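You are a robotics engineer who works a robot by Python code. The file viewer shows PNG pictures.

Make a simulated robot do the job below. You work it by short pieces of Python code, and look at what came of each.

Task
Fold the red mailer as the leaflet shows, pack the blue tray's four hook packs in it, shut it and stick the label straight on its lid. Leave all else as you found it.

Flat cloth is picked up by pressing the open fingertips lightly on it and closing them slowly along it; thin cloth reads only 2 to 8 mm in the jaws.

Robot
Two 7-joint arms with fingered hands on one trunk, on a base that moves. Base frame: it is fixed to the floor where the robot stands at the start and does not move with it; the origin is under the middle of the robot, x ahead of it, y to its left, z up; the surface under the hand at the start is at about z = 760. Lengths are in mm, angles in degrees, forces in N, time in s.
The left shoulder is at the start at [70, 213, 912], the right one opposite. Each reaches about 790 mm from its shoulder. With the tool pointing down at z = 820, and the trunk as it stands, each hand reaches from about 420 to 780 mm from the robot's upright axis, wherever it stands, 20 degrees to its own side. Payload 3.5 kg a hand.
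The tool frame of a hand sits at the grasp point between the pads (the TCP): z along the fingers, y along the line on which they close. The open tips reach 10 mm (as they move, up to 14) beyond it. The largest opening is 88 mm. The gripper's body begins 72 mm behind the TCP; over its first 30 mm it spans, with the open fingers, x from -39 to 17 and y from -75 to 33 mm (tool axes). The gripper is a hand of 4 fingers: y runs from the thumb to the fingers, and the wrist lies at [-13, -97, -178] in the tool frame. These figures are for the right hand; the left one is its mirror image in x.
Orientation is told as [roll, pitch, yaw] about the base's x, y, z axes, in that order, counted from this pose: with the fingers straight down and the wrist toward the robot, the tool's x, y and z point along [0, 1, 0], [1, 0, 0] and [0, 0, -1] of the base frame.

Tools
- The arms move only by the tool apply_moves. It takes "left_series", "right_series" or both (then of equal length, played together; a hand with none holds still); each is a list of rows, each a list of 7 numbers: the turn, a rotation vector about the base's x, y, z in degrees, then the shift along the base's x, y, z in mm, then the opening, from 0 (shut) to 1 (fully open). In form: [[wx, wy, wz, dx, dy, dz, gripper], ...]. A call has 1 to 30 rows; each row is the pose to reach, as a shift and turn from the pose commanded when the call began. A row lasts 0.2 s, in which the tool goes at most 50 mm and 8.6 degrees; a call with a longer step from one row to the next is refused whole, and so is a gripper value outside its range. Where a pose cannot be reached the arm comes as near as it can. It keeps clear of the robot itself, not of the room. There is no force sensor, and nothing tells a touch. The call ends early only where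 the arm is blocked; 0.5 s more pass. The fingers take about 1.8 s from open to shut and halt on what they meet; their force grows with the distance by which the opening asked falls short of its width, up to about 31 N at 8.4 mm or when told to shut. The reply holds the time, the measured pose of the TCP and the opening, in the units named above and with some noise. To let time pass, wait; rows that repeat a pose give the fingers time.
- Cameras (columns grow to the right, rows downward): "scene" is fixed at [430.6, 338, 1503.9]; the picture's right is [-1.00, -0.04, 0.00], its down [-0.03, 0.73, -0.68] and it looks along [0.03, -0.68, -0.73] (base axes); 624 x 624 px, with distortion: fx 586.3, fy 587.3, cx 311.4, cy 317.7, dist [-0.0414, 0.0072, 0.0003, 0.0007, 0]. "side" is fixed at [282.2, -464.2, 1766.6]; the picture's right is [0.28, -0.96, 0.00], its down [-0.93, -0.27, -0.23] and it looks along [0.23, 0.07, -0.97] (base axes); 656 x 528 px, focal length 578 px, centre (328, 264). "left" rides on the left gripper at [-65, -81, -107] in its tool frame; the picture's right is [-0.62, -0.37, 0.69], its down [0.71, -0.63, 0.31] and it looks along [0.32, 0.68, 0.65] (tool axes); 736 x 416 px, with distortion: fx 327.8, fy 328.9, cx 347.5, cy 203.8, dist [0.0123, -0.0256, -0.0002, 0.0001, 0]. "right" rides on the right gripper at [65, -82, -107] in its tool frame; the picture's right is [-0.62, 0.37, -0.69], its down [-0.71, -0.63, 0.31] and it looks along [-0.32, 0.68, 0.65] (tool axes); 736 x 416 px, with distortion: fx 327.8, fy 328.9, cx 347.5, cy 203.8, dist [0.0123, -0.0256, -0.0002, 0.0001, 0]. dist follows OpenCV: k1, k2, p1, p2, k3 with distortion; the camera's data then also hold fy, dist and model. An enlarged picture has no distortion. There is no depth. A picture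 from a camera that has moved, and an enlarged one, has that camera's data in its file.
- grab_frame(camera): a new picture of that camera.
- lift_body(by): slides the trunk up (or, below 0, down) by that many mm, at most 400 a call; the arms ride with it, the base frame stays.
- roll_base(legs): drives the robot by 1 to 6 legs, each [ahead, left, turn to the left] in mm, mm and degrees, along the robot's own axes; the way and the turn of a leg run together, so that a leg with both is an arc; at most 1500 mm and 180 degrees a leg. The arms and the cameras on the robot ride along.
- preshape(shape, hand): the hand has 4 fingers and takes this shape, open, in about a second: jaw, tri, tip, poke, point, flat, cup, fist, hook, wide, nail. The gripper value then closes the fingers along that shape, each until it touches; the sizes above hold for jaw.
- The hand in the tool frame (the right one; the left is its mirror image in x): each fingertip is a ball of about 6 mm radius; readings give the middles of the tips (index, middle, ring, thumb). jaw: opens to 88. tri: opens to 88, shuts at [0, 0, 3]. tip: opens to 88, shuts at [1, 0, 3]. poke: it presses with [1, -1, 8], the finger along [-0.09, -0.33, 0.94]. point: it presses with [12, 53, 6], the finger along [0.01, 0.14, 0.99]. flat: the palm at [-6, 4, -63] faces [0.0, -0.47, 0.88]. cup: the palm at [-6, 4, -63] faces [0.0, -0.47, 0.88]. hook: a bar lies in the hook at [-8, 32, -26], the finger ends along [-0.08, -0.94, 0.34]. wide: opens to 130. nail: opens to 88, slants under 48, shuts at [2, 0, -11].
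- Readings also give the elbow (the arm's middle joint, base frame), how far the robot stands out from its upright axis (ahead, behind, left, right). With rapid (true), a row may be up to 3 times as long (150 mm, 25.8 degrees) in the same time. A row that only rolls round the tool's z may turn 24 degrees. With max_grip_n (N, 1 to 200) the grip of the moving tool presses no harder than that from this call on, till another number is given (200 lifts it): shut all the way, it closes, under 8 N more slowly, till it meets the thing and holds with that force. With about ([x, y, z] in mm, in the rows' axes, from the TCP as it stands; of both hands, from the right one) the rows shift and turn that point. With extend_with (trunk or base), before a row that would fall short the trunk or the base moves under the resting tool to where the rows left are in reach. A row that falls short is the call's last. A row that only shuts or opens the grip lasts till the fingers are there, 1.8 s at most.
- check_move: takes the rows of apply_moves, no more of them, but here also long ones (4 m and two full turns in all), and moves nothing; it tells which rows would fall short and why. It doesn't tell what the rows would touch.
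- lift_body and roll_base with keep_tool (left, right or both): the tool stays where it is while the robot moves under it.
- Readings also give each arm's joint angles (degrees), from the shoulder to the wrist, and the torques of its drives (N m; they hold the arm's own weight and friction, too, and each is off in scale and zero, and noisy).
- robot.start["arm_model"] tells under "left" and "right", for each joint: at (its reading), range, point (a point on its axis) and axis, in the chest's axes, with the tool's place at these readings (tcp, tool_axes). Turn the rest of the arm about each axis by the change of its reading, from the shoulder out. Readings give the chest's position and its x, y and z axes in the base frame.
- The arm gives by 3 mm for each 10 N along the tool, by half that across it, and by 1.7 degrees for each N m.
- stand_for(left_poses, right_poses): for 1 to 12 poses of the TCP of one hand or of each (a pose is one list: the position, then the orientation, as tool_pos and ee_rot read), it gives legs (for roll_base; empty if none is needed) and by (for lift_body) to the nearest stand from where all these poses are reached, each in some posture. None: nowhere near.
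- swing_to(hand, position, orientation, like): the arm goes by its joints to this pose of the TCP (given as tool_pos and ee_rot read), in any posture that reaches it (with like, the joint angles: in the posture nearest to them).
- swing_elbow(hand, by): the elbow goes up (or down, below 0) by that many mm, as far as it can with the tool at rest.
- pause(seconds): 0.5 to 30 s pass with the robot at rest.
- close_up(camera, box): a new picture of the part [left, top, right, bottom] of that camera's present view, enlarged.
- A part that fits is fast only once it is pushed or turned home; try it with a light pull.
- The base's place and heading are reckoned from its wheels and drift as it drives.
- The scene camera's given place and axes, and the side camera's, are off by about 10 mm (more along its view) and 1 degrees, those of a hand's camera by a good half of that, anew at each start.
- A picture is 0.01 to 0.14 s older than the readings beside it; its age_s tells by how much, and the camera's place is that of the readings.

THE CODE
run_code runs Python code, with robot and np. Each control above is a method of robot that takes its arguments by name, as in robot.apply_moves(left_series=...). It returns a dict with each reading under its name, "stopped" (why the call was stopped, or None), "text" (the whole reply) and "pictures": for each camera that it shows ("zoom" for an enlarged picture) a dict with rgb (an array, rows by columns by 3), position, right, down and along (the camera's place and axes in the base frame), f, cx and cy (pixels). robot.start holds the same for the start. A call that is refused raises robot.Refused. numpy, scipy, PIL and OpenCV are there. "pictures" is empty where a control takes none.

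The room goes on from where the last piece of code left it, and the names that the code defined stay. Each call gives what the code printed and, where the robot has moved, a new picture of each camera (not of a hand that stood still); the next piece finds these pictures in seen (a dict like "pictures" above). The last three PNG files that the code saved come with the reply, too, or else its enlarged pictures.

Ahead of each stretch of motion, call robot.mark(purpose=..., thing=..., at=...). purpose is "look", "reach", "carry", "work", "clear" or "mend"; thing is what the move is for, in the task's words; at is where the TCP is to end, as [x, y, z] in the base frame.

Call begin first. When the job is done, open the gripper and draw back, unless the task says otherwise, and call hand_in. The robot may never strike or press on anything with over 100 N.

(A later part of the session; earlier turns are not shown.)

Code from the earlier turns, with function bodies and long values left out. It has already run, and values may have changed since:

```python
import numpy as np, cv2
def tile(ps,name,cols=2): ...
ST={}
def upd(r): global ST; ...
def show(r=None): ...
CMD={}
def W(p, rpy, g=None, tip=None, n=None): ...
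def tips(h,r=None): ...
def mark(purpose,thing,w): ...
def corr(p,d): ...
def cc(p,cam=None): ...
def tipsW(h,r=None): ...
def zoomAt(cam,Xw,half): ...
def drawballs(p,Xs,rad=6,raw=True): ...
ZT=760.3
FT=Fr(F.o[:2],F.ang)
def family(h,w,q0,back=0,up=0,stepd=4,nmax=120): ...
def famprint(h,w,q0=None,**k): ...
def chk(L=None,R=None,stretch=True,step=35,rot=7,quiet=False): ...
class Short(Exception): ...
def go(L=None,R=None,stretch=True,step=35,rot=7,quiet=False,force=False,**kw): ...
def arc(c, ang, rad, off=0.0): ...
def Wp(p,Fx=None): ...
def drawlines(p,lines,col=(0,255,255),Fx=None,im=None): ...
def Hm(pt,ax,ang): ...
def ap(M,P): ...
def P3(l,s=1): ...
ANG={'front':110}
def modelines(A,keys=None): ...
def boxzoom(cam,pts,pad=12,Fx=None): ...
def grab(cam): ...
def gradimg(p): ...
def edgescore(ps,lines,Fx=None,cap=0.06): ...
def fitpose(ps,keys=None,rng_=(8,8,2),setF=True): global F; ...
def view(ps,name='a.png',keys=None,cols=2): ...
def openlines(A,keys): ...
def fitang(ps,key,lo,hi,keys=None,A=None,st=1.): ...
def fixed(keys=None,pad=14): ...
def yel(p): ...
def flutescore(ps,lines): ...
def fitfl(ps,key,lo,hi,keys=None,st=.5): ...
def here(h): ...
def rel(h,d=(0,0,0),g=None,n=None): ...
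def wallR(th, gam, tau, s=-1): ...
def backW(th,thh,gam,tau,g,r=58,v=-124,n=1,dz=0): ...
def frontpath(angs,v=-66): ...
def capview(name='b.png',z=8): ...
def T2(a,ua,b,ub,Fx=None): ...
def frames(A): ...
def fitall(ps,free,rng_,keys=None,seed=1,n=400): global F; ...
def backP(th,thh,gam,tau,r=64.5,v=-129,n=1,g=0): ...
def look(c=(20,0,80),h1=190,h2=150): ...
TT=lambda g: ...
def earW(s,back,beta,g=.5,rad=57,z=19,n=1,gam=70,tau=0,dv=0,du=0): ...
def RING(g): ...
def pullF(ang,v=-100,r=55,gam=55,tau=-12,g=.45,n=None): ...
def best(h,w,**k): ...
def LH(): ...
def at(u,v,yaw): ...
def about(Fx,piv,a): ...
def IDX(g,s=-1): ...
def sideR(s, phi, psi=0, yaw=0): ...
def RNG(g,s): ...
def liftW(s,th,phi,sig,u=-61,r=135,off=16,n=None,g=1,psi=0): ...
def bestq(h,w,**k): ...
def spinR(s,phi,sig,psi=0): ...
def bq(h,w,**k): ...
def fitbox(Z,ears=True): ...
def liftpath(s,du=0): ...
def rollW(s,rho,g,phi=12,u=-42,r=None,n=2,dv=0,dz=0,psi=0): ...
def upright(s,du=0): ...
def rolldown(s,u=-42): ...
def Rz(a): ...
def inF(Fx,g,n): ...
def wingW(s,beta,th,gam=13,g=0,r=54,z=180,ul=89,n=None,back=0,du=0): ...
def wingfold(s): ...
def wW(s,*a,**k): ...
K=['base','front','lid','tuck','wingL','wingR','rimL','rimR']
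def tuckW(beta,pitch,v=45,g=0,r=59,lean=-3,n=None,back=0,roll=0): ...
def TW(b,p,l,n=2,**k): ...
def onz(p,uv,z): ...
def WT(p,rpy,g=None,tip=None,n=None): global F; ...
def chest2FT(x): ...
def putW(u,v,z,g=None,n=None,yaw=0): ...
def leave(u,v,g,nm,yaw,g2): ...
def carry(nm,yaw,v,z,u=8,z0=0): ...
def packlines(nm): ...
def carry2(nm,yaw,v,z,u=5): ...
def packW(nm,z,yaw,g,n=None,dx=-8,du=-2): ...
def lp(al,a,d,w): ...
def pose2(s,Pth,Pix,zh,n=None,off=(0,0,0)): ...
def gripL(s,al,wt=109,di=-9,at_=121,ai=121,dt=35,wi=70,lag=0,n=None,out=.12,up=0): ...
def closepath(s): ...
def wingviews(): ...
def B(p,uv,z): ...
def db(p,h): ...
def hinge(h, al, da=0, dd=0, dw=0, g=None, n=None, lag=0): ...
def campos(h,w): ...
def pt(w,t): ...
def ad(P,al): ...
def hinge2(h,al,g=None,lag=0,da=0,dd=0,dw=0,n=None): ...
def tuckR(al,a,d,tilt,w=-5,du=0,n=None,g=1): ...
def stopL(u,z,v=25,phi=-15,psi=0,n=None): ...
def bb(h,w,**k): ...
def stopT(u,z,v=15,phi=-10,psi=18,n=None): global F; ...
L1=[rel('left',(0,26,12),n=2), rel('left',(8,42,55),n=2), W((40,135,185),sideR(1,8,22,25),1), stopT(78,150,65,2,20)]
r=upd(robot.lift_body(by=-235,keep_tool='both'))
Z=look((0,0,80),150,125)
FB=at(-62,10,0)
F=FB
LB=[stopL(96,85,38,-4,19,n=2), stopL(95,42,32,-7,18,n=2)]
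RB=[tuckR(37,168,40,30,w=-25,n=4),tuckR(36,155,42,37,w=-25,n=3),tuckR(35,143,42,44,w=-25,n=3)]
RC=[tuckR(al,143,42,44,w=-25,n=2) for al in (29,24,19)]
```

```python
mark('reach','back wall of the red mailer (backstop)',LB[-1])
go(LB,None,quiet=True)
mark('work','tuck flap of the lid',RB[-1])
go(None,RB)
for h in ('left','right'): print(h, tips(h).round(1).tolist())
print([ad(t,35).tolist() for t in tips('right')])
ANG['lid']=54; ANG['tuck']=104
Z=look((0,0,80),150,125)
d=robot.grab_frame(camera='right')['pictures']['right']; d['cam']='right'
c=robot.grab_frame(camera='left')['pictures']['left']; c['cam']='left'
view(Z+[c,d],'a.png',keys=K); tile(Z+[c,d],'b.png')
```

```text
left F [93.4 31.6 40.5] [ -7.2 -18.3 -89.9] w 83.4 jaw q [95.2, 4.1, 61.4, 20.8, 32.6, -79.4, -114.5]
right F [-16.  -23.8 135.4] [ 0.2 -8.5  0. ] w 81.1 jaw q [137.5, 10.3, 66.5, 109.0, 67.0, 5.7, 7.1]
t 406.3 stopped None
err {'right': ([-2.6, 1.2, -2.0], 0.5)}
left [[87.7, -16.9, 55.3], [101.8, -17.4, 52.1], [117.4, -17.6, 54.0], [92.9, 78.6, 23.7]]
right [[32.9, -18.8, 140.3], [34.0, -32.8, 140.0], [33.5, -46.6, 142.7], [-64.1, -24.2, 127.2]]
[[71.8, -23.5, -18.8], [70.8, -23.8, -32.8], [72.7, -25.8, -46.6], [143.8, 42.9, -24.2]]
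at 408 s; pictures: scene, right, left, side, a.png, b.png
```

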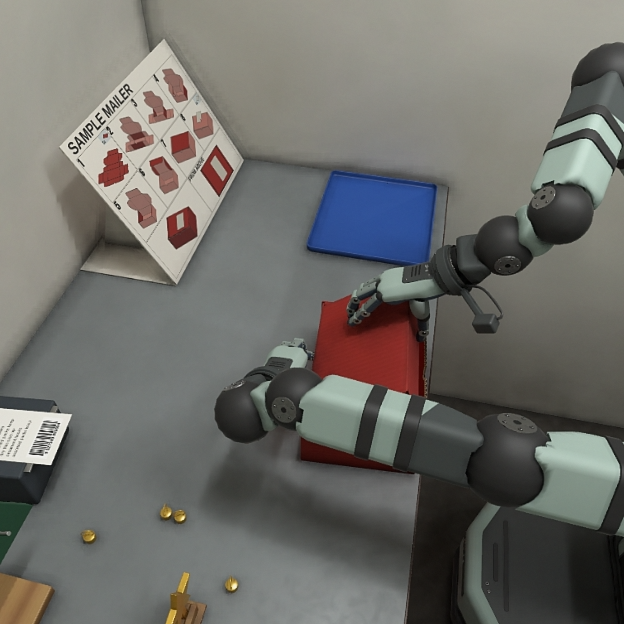

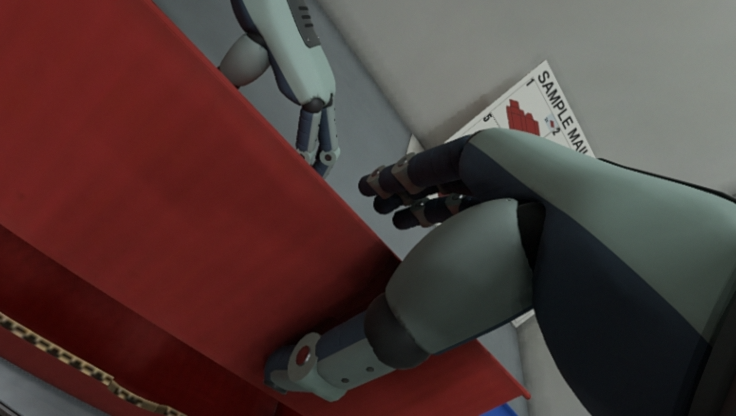

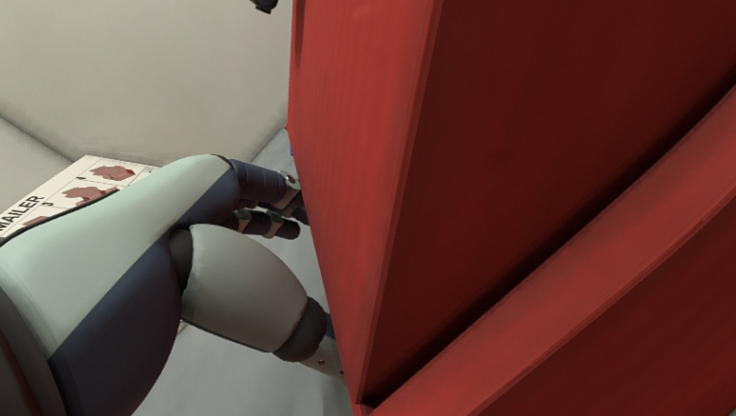

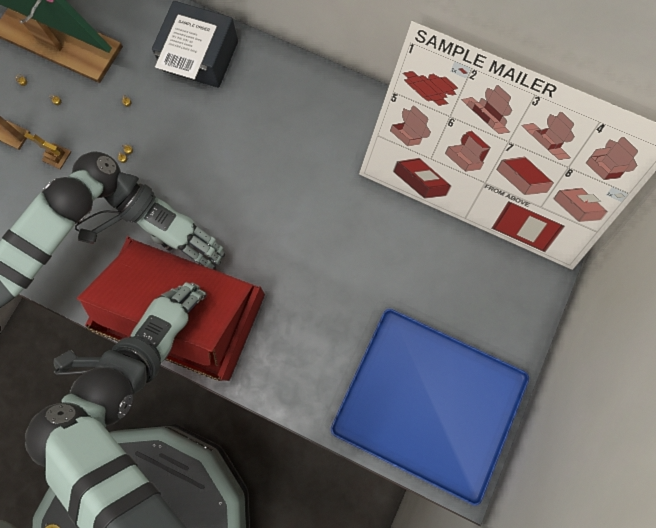

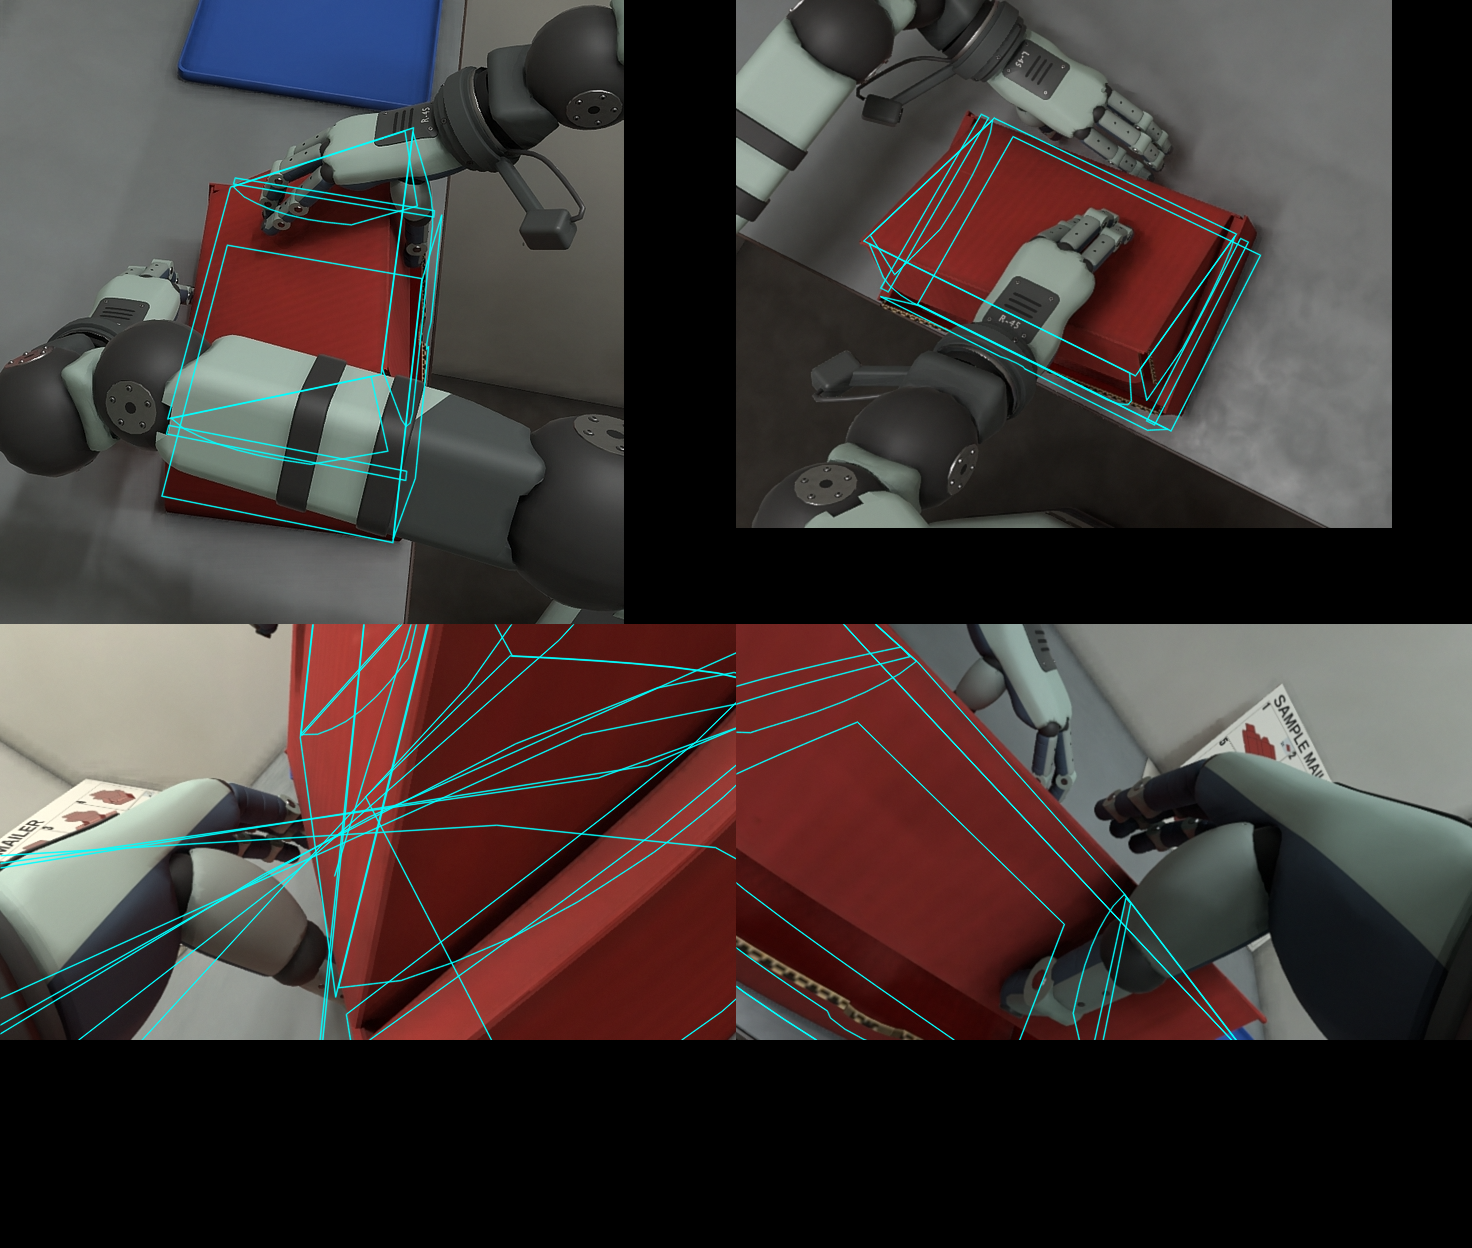

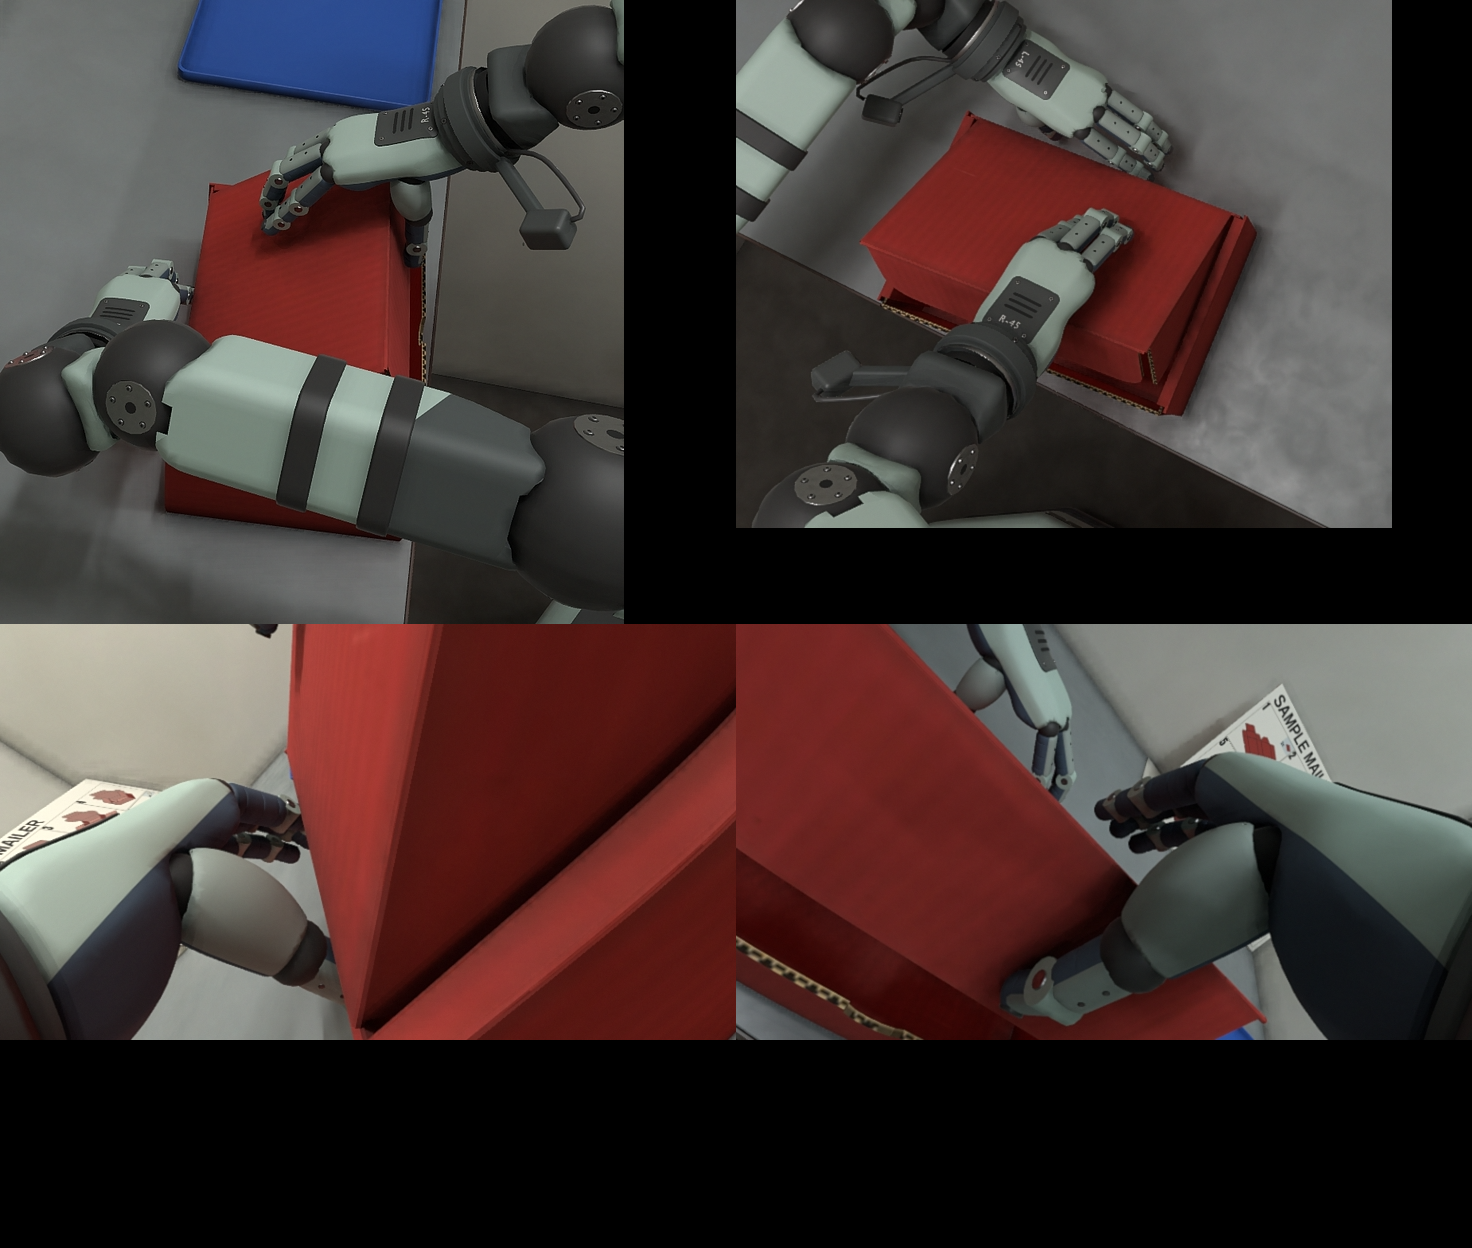

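```python
F=at(-55,16,4.5); ANG['lid']=55; ANG['tuck']=100
b=boxzoom('side',[(-95,-125,85),(-40,-125,170),(-40,-60,170),(-95,-60,85),(-80,-125,0)],pad=6)
b2=boxzoom('side',[(-95,125,85),(-40,125,170),(-40,60,170),(-95,60,85),(0,125,80)],pad=6)
a=boxzoom('scene',[(-95,-125,85),(-40,-110,170),(-40,60,170),(-95,60,85)],pad=4)
fitall(Z+[b,b2],['u','v','yaw','lid','tuck','back'],[4,4,2,3,6,2],keys=['base','lid','tuck','rimL','rimR','sideL','sideR','front','wingR'],n=500)
view([a,b,b2,d],'a.png',keys=K); tile([a,b,b2,d],'b.png'); view(Z,'c.png',keys=K)
```

```text
{'lid': np.float64(53.2), 'tuck': np.float64(98.3), 'back': np.float64(89.7)} score 1916 table frame [-60.   13.4] 5.51
at 411 s; pictures: a.png, b.png, c.png
```

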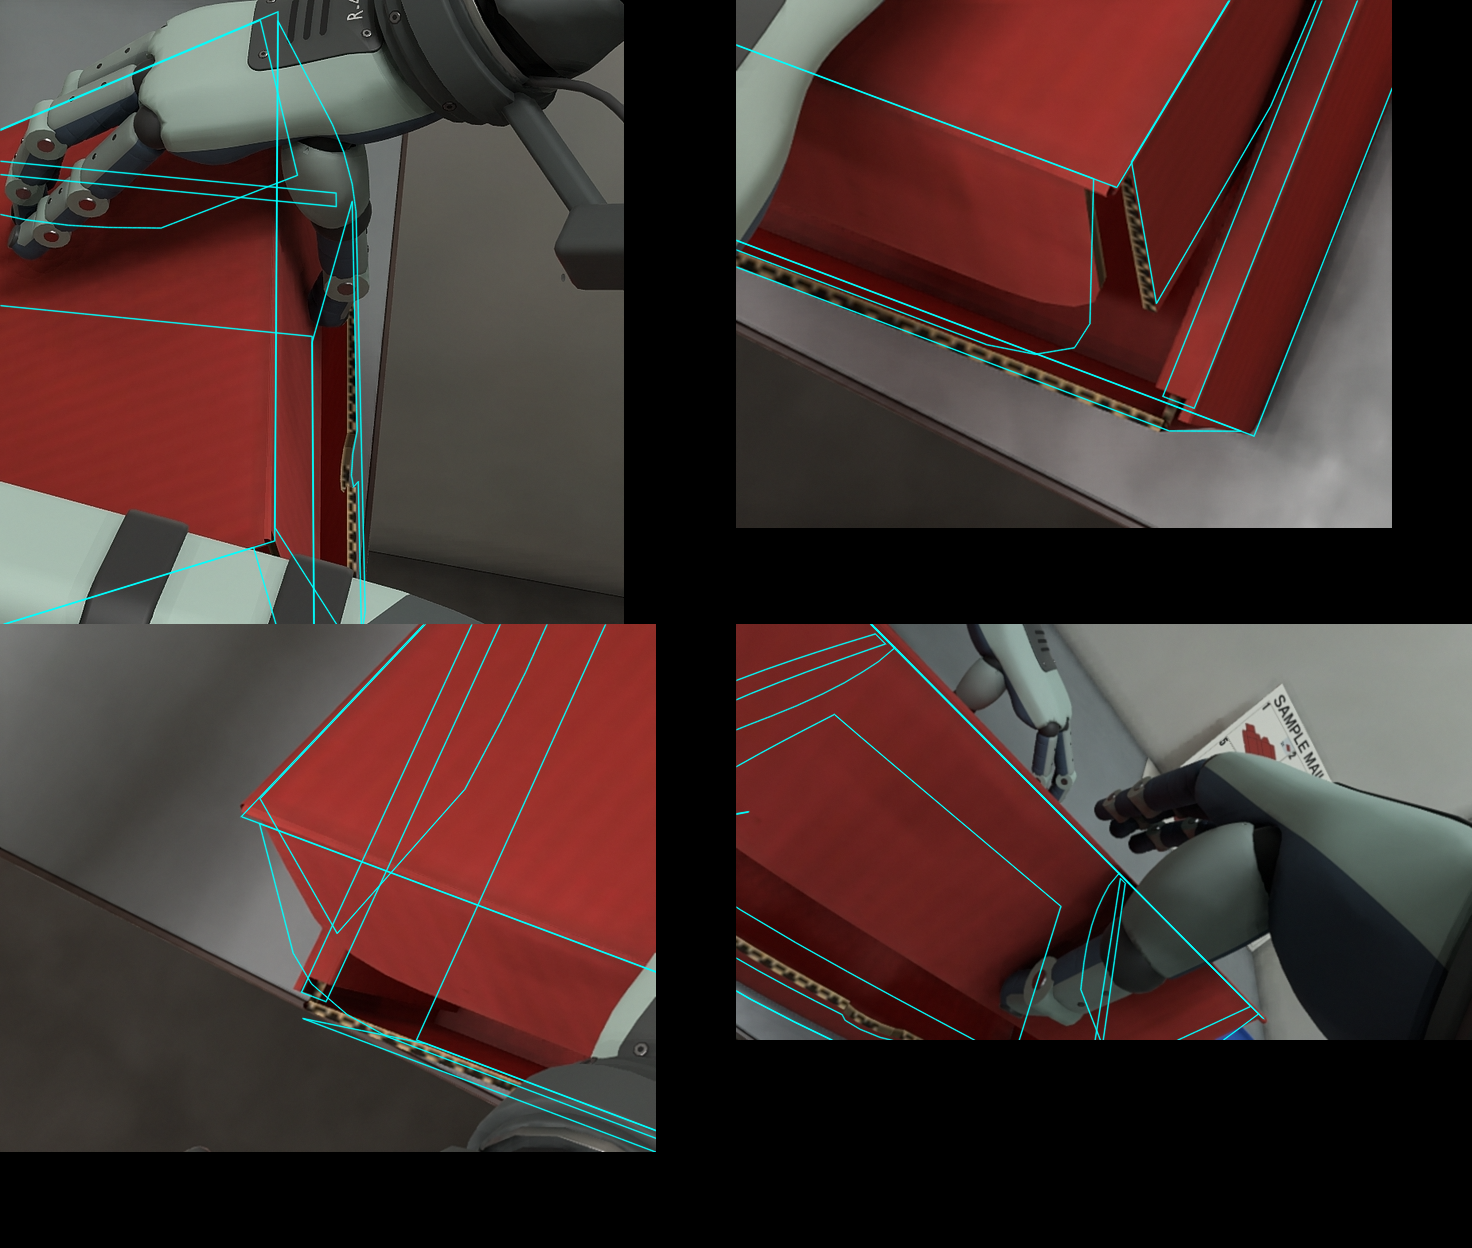

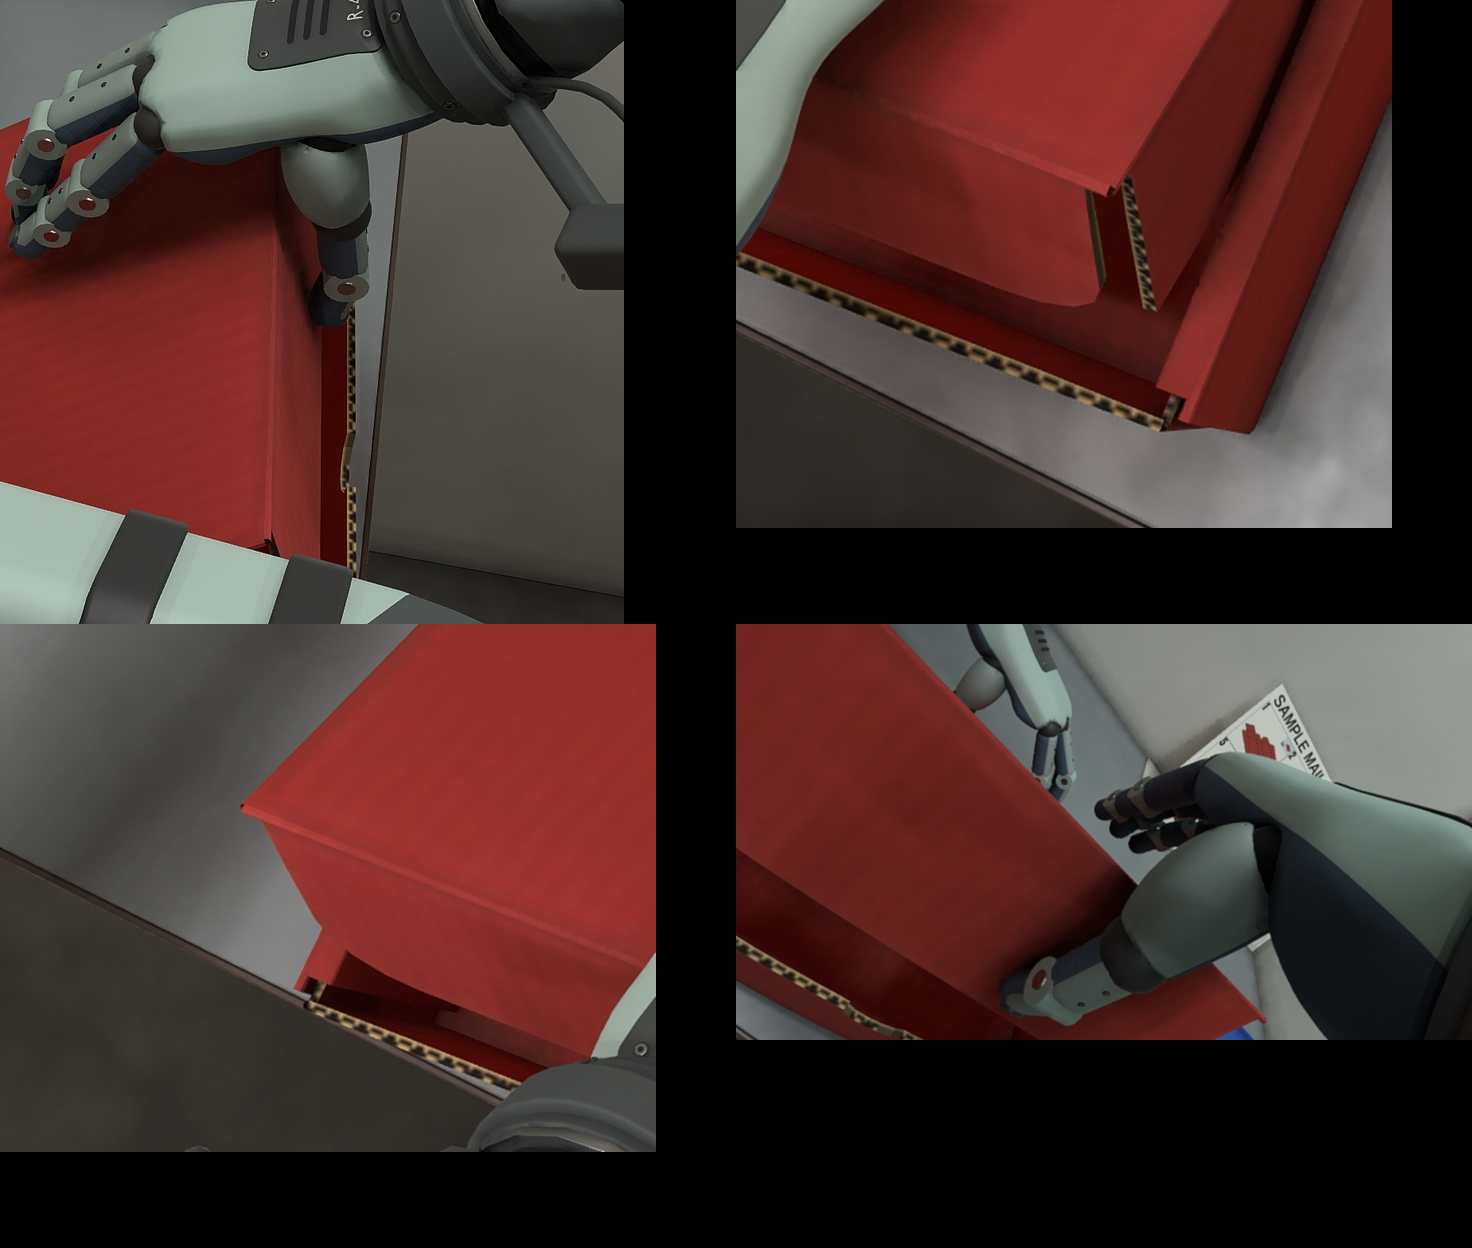

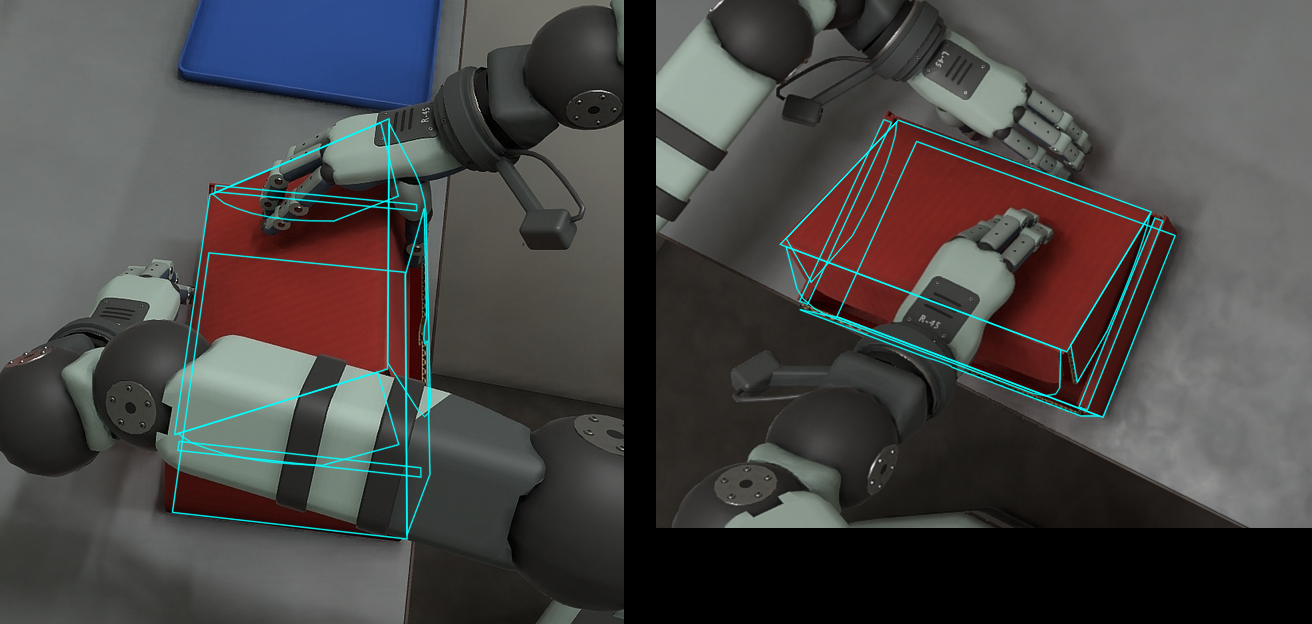

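```python
Fbox=at(-57.5,14.3,4.6); F=FB; HG=(85,79.9)
RC=[tuckR(32,148.5,51,44,w=-25,n=2),tuckR(27,149.5,51,40,w=-25,n=2),tuckR(22.5,150.5,50,35.5,w=-25,n=2)]
mark('work','tuck flap of the lid',RC[-1])
go(None,RC)
print(tips('right').round(1).tolist())
F=Fbox; ANG.update(lid=67,tuck=104,back=90)
b=boxzoom('side',[(-95,-125,85),(-40,-125,170),(-40,-60,170),(-95,-60,85),(-80,-125,0)],pad=6)
b2=boxzoom('side',[(-95,125,85),(-40,125,170),(-40,60,170),(-95,60,85),(0,125,80)],pad=6)
a=boxzoom('scene',[(-95,-125,85),(-40,-110,170),(-40,60,170),(-95,60,85)],pad=4)
tile([a,b,b2],'b.png')
```

```text
left F [93.2 31.4 40.5] [ -7.3 -18.2 -89.9] w 84.6 jaw q [95.2, 4.0, 61.4, 20.7, 32.5, -79.4, -114.5]
right F [-23.5 -24.8 104. ] [  0.2 -13.6   0.1] w 78.2 jaw q [135.6, 7.8, 64.0, 116.7, 67.6, 16.5, 16.7]
t 413.2 stopped None
err {'right': ([0.9, 0.2, -0.6], 0.7)}
[[24.8, -19.7, 113.2], [25.9, -33.7, 113.0], [25.2, -47.5, 115.7], [-69.9, -24.4, 91.7]]
at 415 s; pictures: scene, right, left, side, b.png
```

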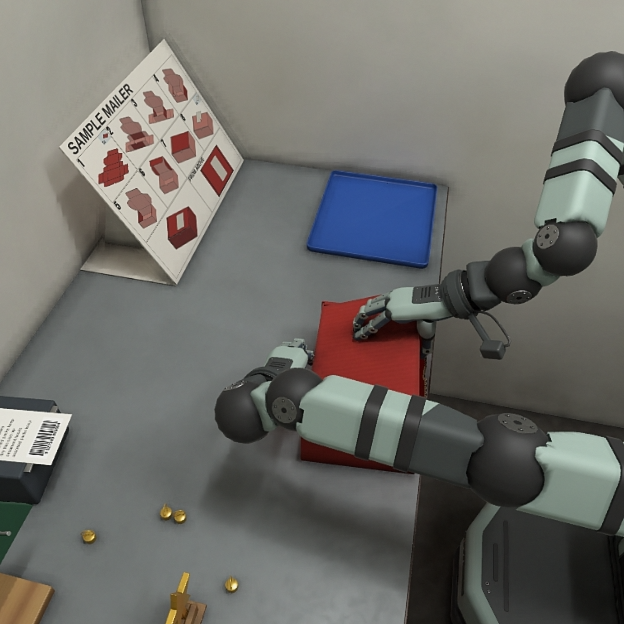

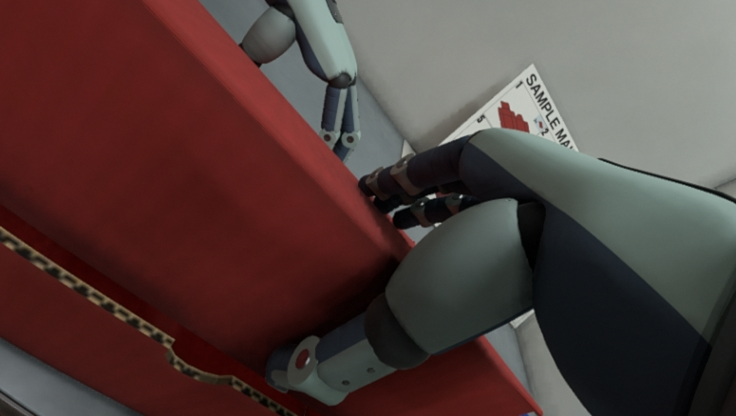

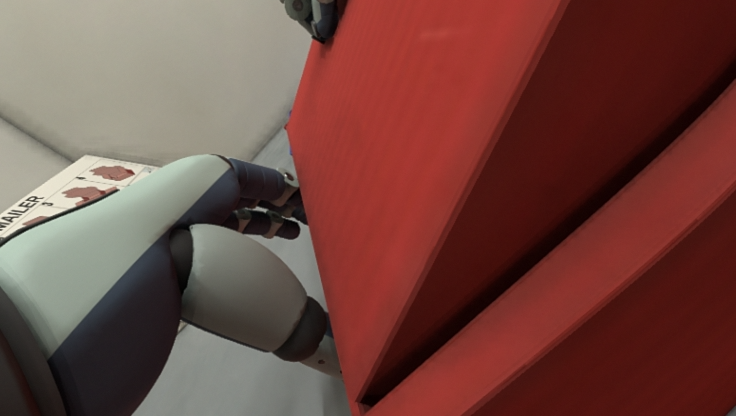

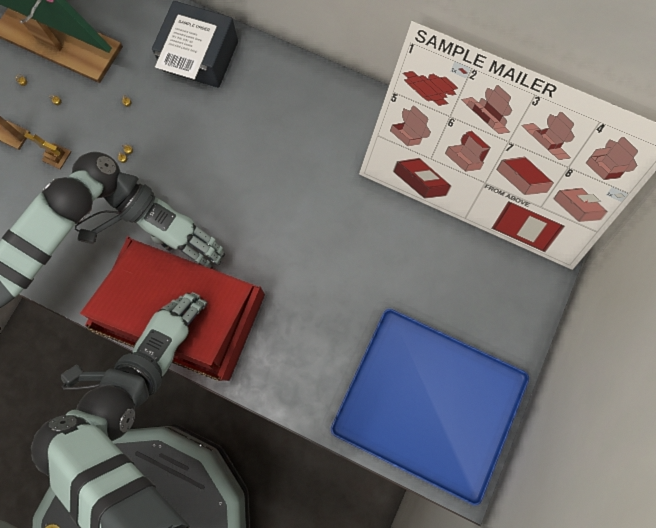

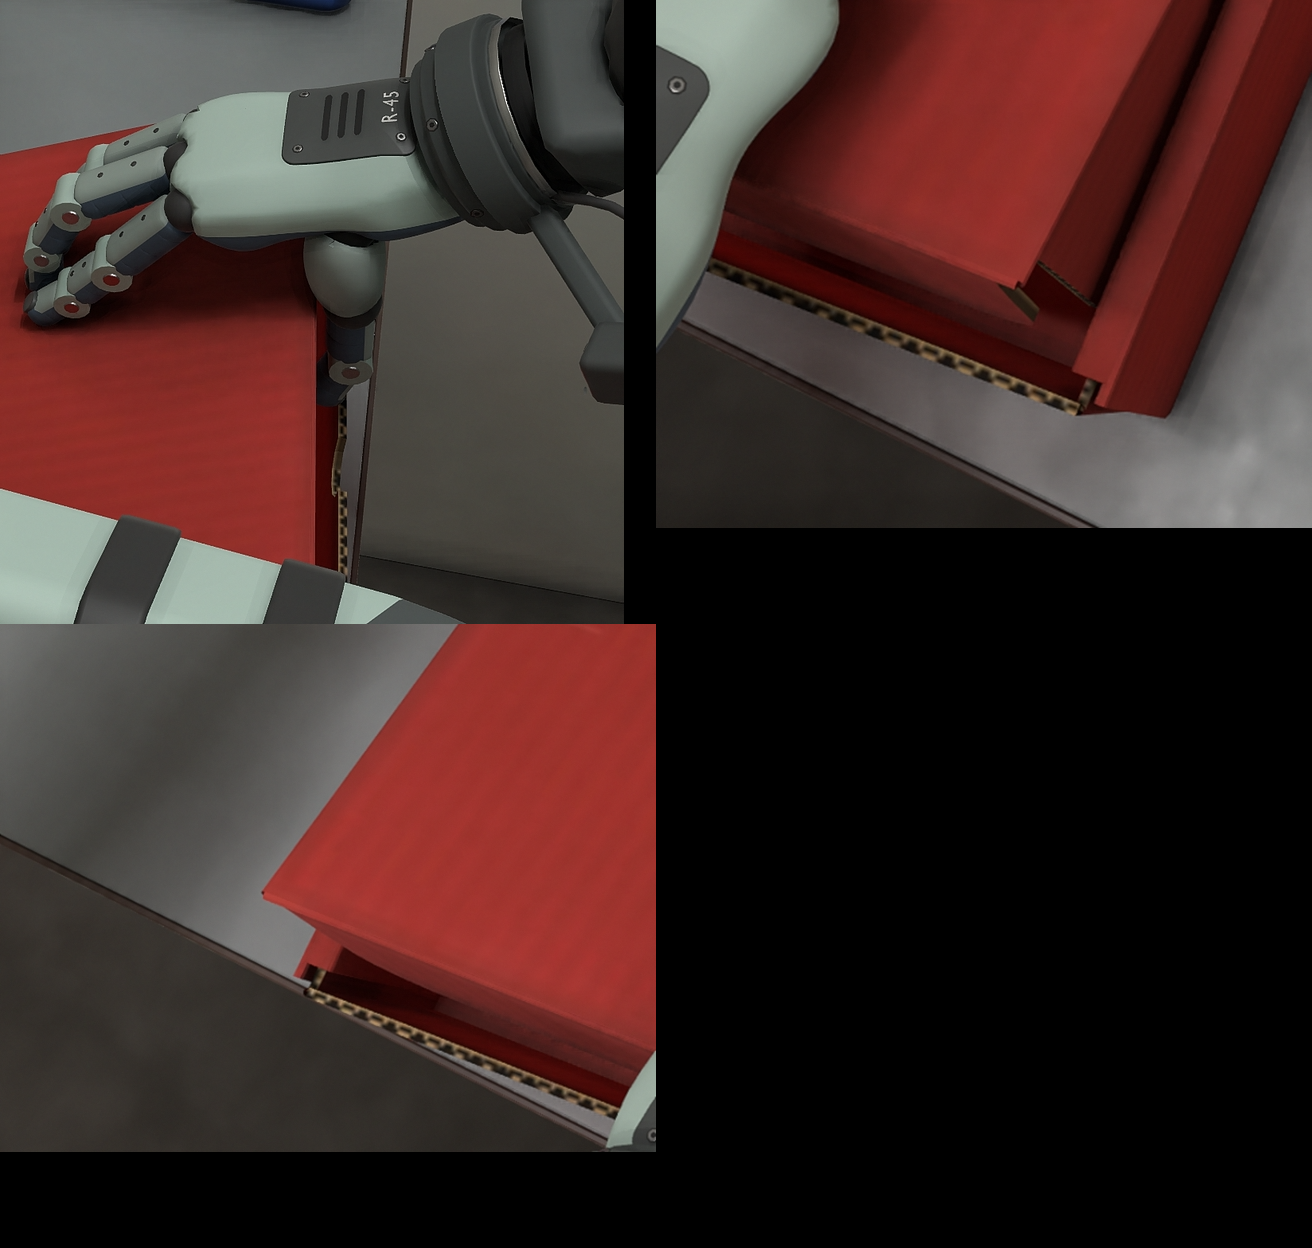

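```python
F=FB
def topR(al,a,pitch,d=-7,w=-20,n=None): return W(lp(al,a,d,w),[0,pitch,0],1,tip=IDX(1,-1),n=n)
RD=[topR(21,68,-6,n=2),topR(17,68,0,n=2),topR(11,68,3,n=1),topR(5,68,5,n=1),topR(0,68,5,d=-6,n=2)]
mark('work','lid of the red mailer',RD[-1])
go(None,RD)
print(tips('right').round(1).tolist())
F=Fbox; ANG.update(lid=89,tuck=88,back=90)
Z=look((0,0,60),130,105)
view(Z,'a.png',keys=['lid','front','rimL','rimR']); tile(Z,'b.png')
```

```text
left F [93.4 31.5 40.6] [ -7.2 -18.2 -90. ] w 87.4 jaw q [95.3, 4.1, 61.4, 20.9, 32.7, -79.3, -114.6]
right F [-31.5 -24.2  92.9] [ 0.   4.5 -0.4] w 80.8 jaw q [133.1, 9.7, 65.0, 104.9, 65.1, -4.2, 3.9]
t 417.7 stopped None
err {'right': ([1.1, 0.8, -0.3], 0.6)}
[[15.6, -19.3, 86.3], [15.8, -34.4, 85.9], [18.2, -47.4, 89.0], [-81.2, -24.2, 95.8]]
at 418 s; pictures: scene, right, side, a.png, b.png
```

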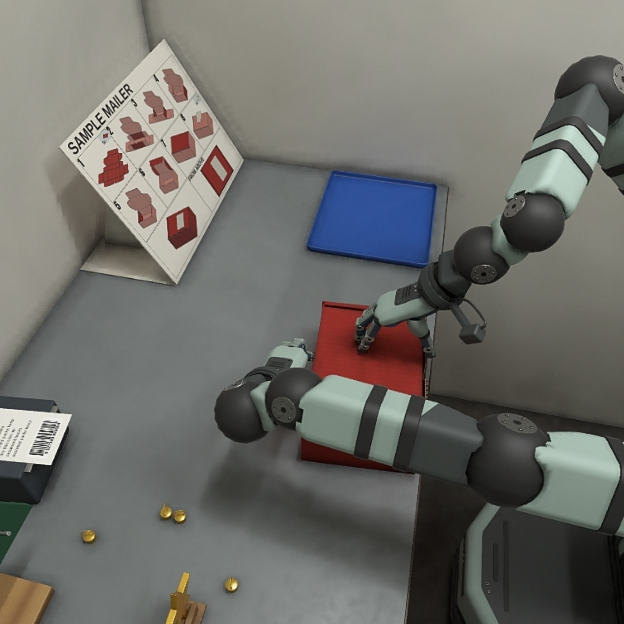

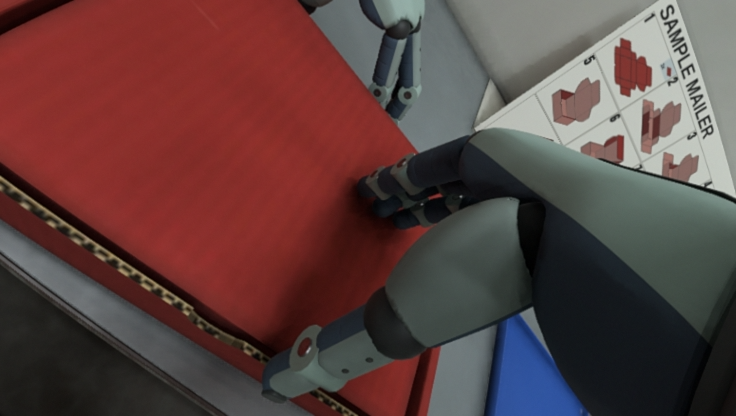

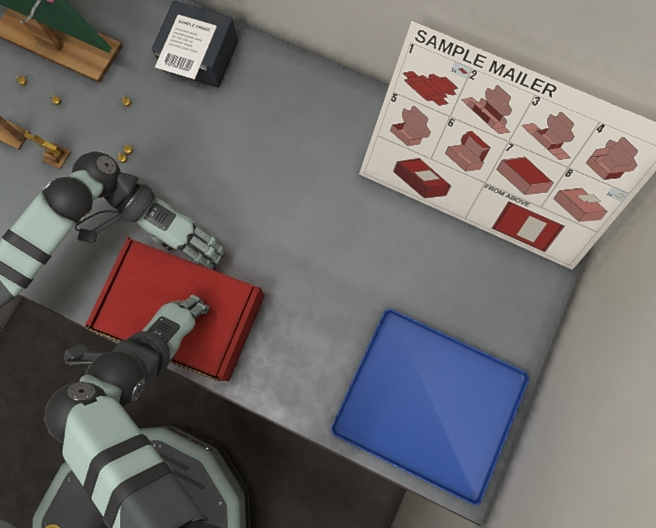

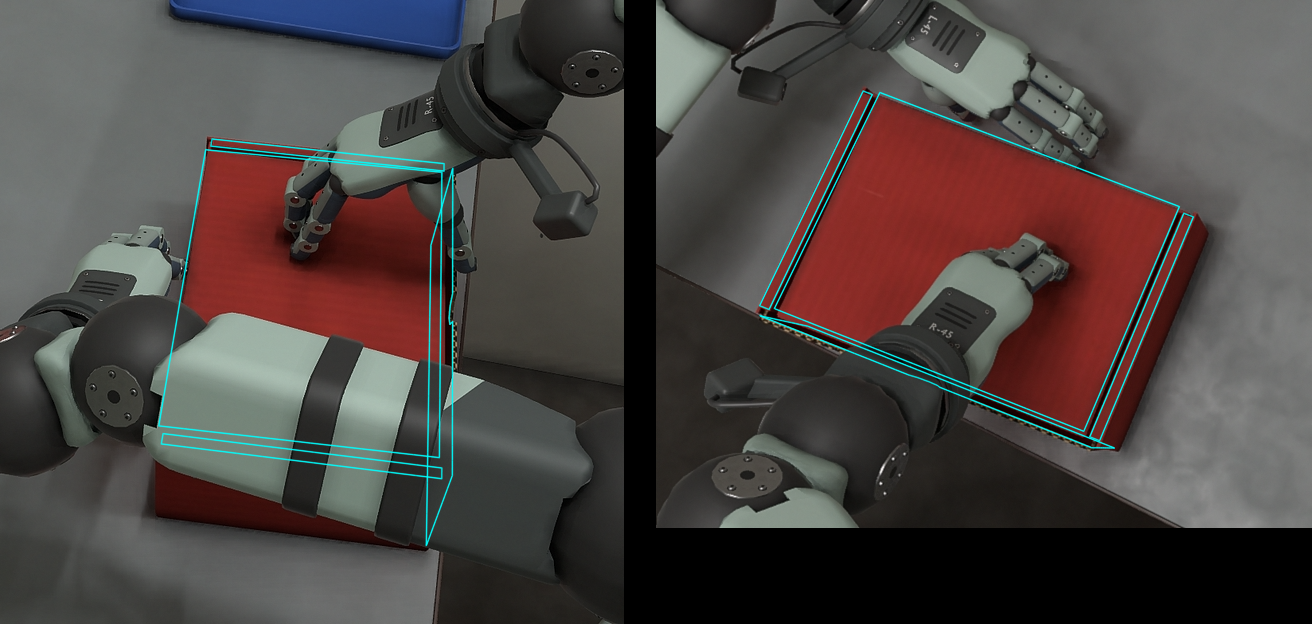

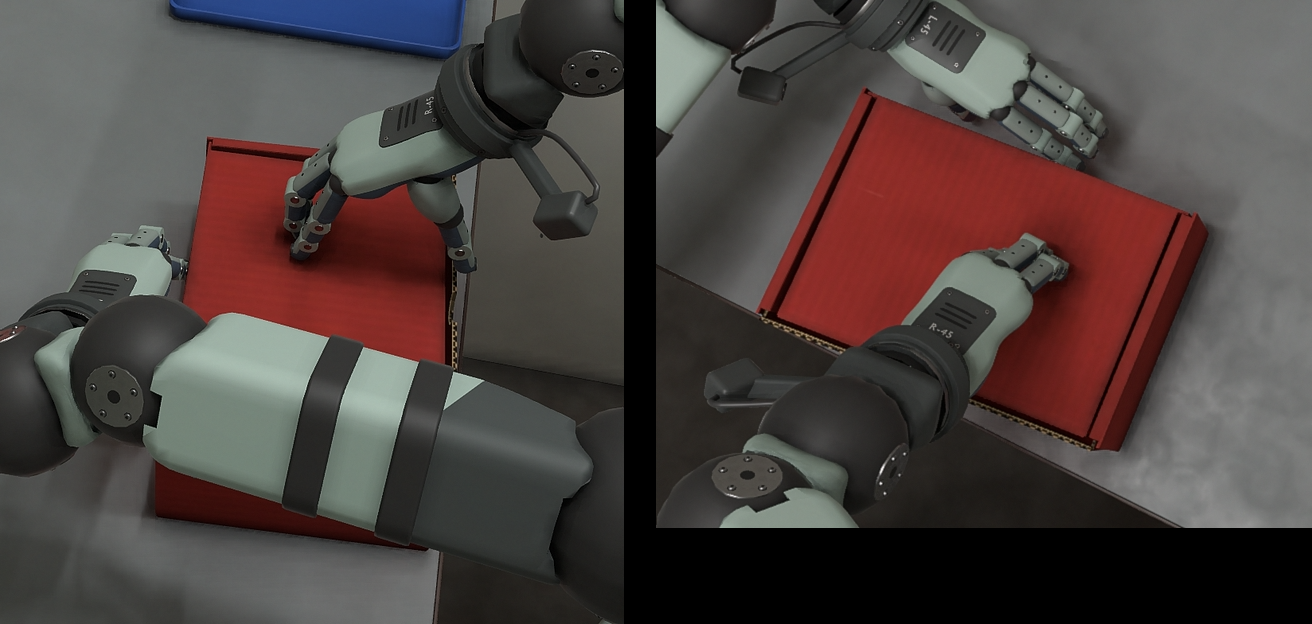

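```python
F=FB
LW=[stopL(104,60,40,-6,18,n=1), stopL(100,125,70,0,16), WT((30,190,150),sideR(1,8,8,20),1)]
RH=[topR(0,68,5,d=-4.2,n=2)]
print(chk(LW,RH,stretch=False))
mark('clear','red mailer',LW[-1])
go(LW,RH,stretch=False)
print(tips('right').round(1).tolist())
F=Fbox
Z=look((0,0,60),130,105)
view(Z,'a.png',keys=['lid','front','rimL','rimR'])
Xc=FT.w([150,330,ZT+40])
tile([zoomAt('scene',Xc,75),zoomAt('side',Xc,75)],'b.png')
```

```text
8 rows: every row is in reach
True
left F [ 91.2 178.1 150.9] [  7.9  -8.1 -69.9] w 86.6 jaw q [116.6, 37.6, 74.1, 65.5, 52.5, -39.2, -114.2]
right F [-33.8 -24.   93.8] [-0.2  3.8 -0.4] w 87.1 jaw q [133.0, 9.6, 64.8, 105.2, 65.1, -3.3, 4.3]
t 420.7 stopped None
err {'left': ([-0.8, -1.9, 0.9], 0.2), 'right': ([-1.2, 1.0, 2.4], 1.3)}
[[13.4, -19.1, 87.7], [14.4, -33.3, 86.8], [16.0, -47.1, 90.6], [-83.5, -24.0, 96.1]]
at 421 s; pictures: scene, left, side, a.png, b.png
```

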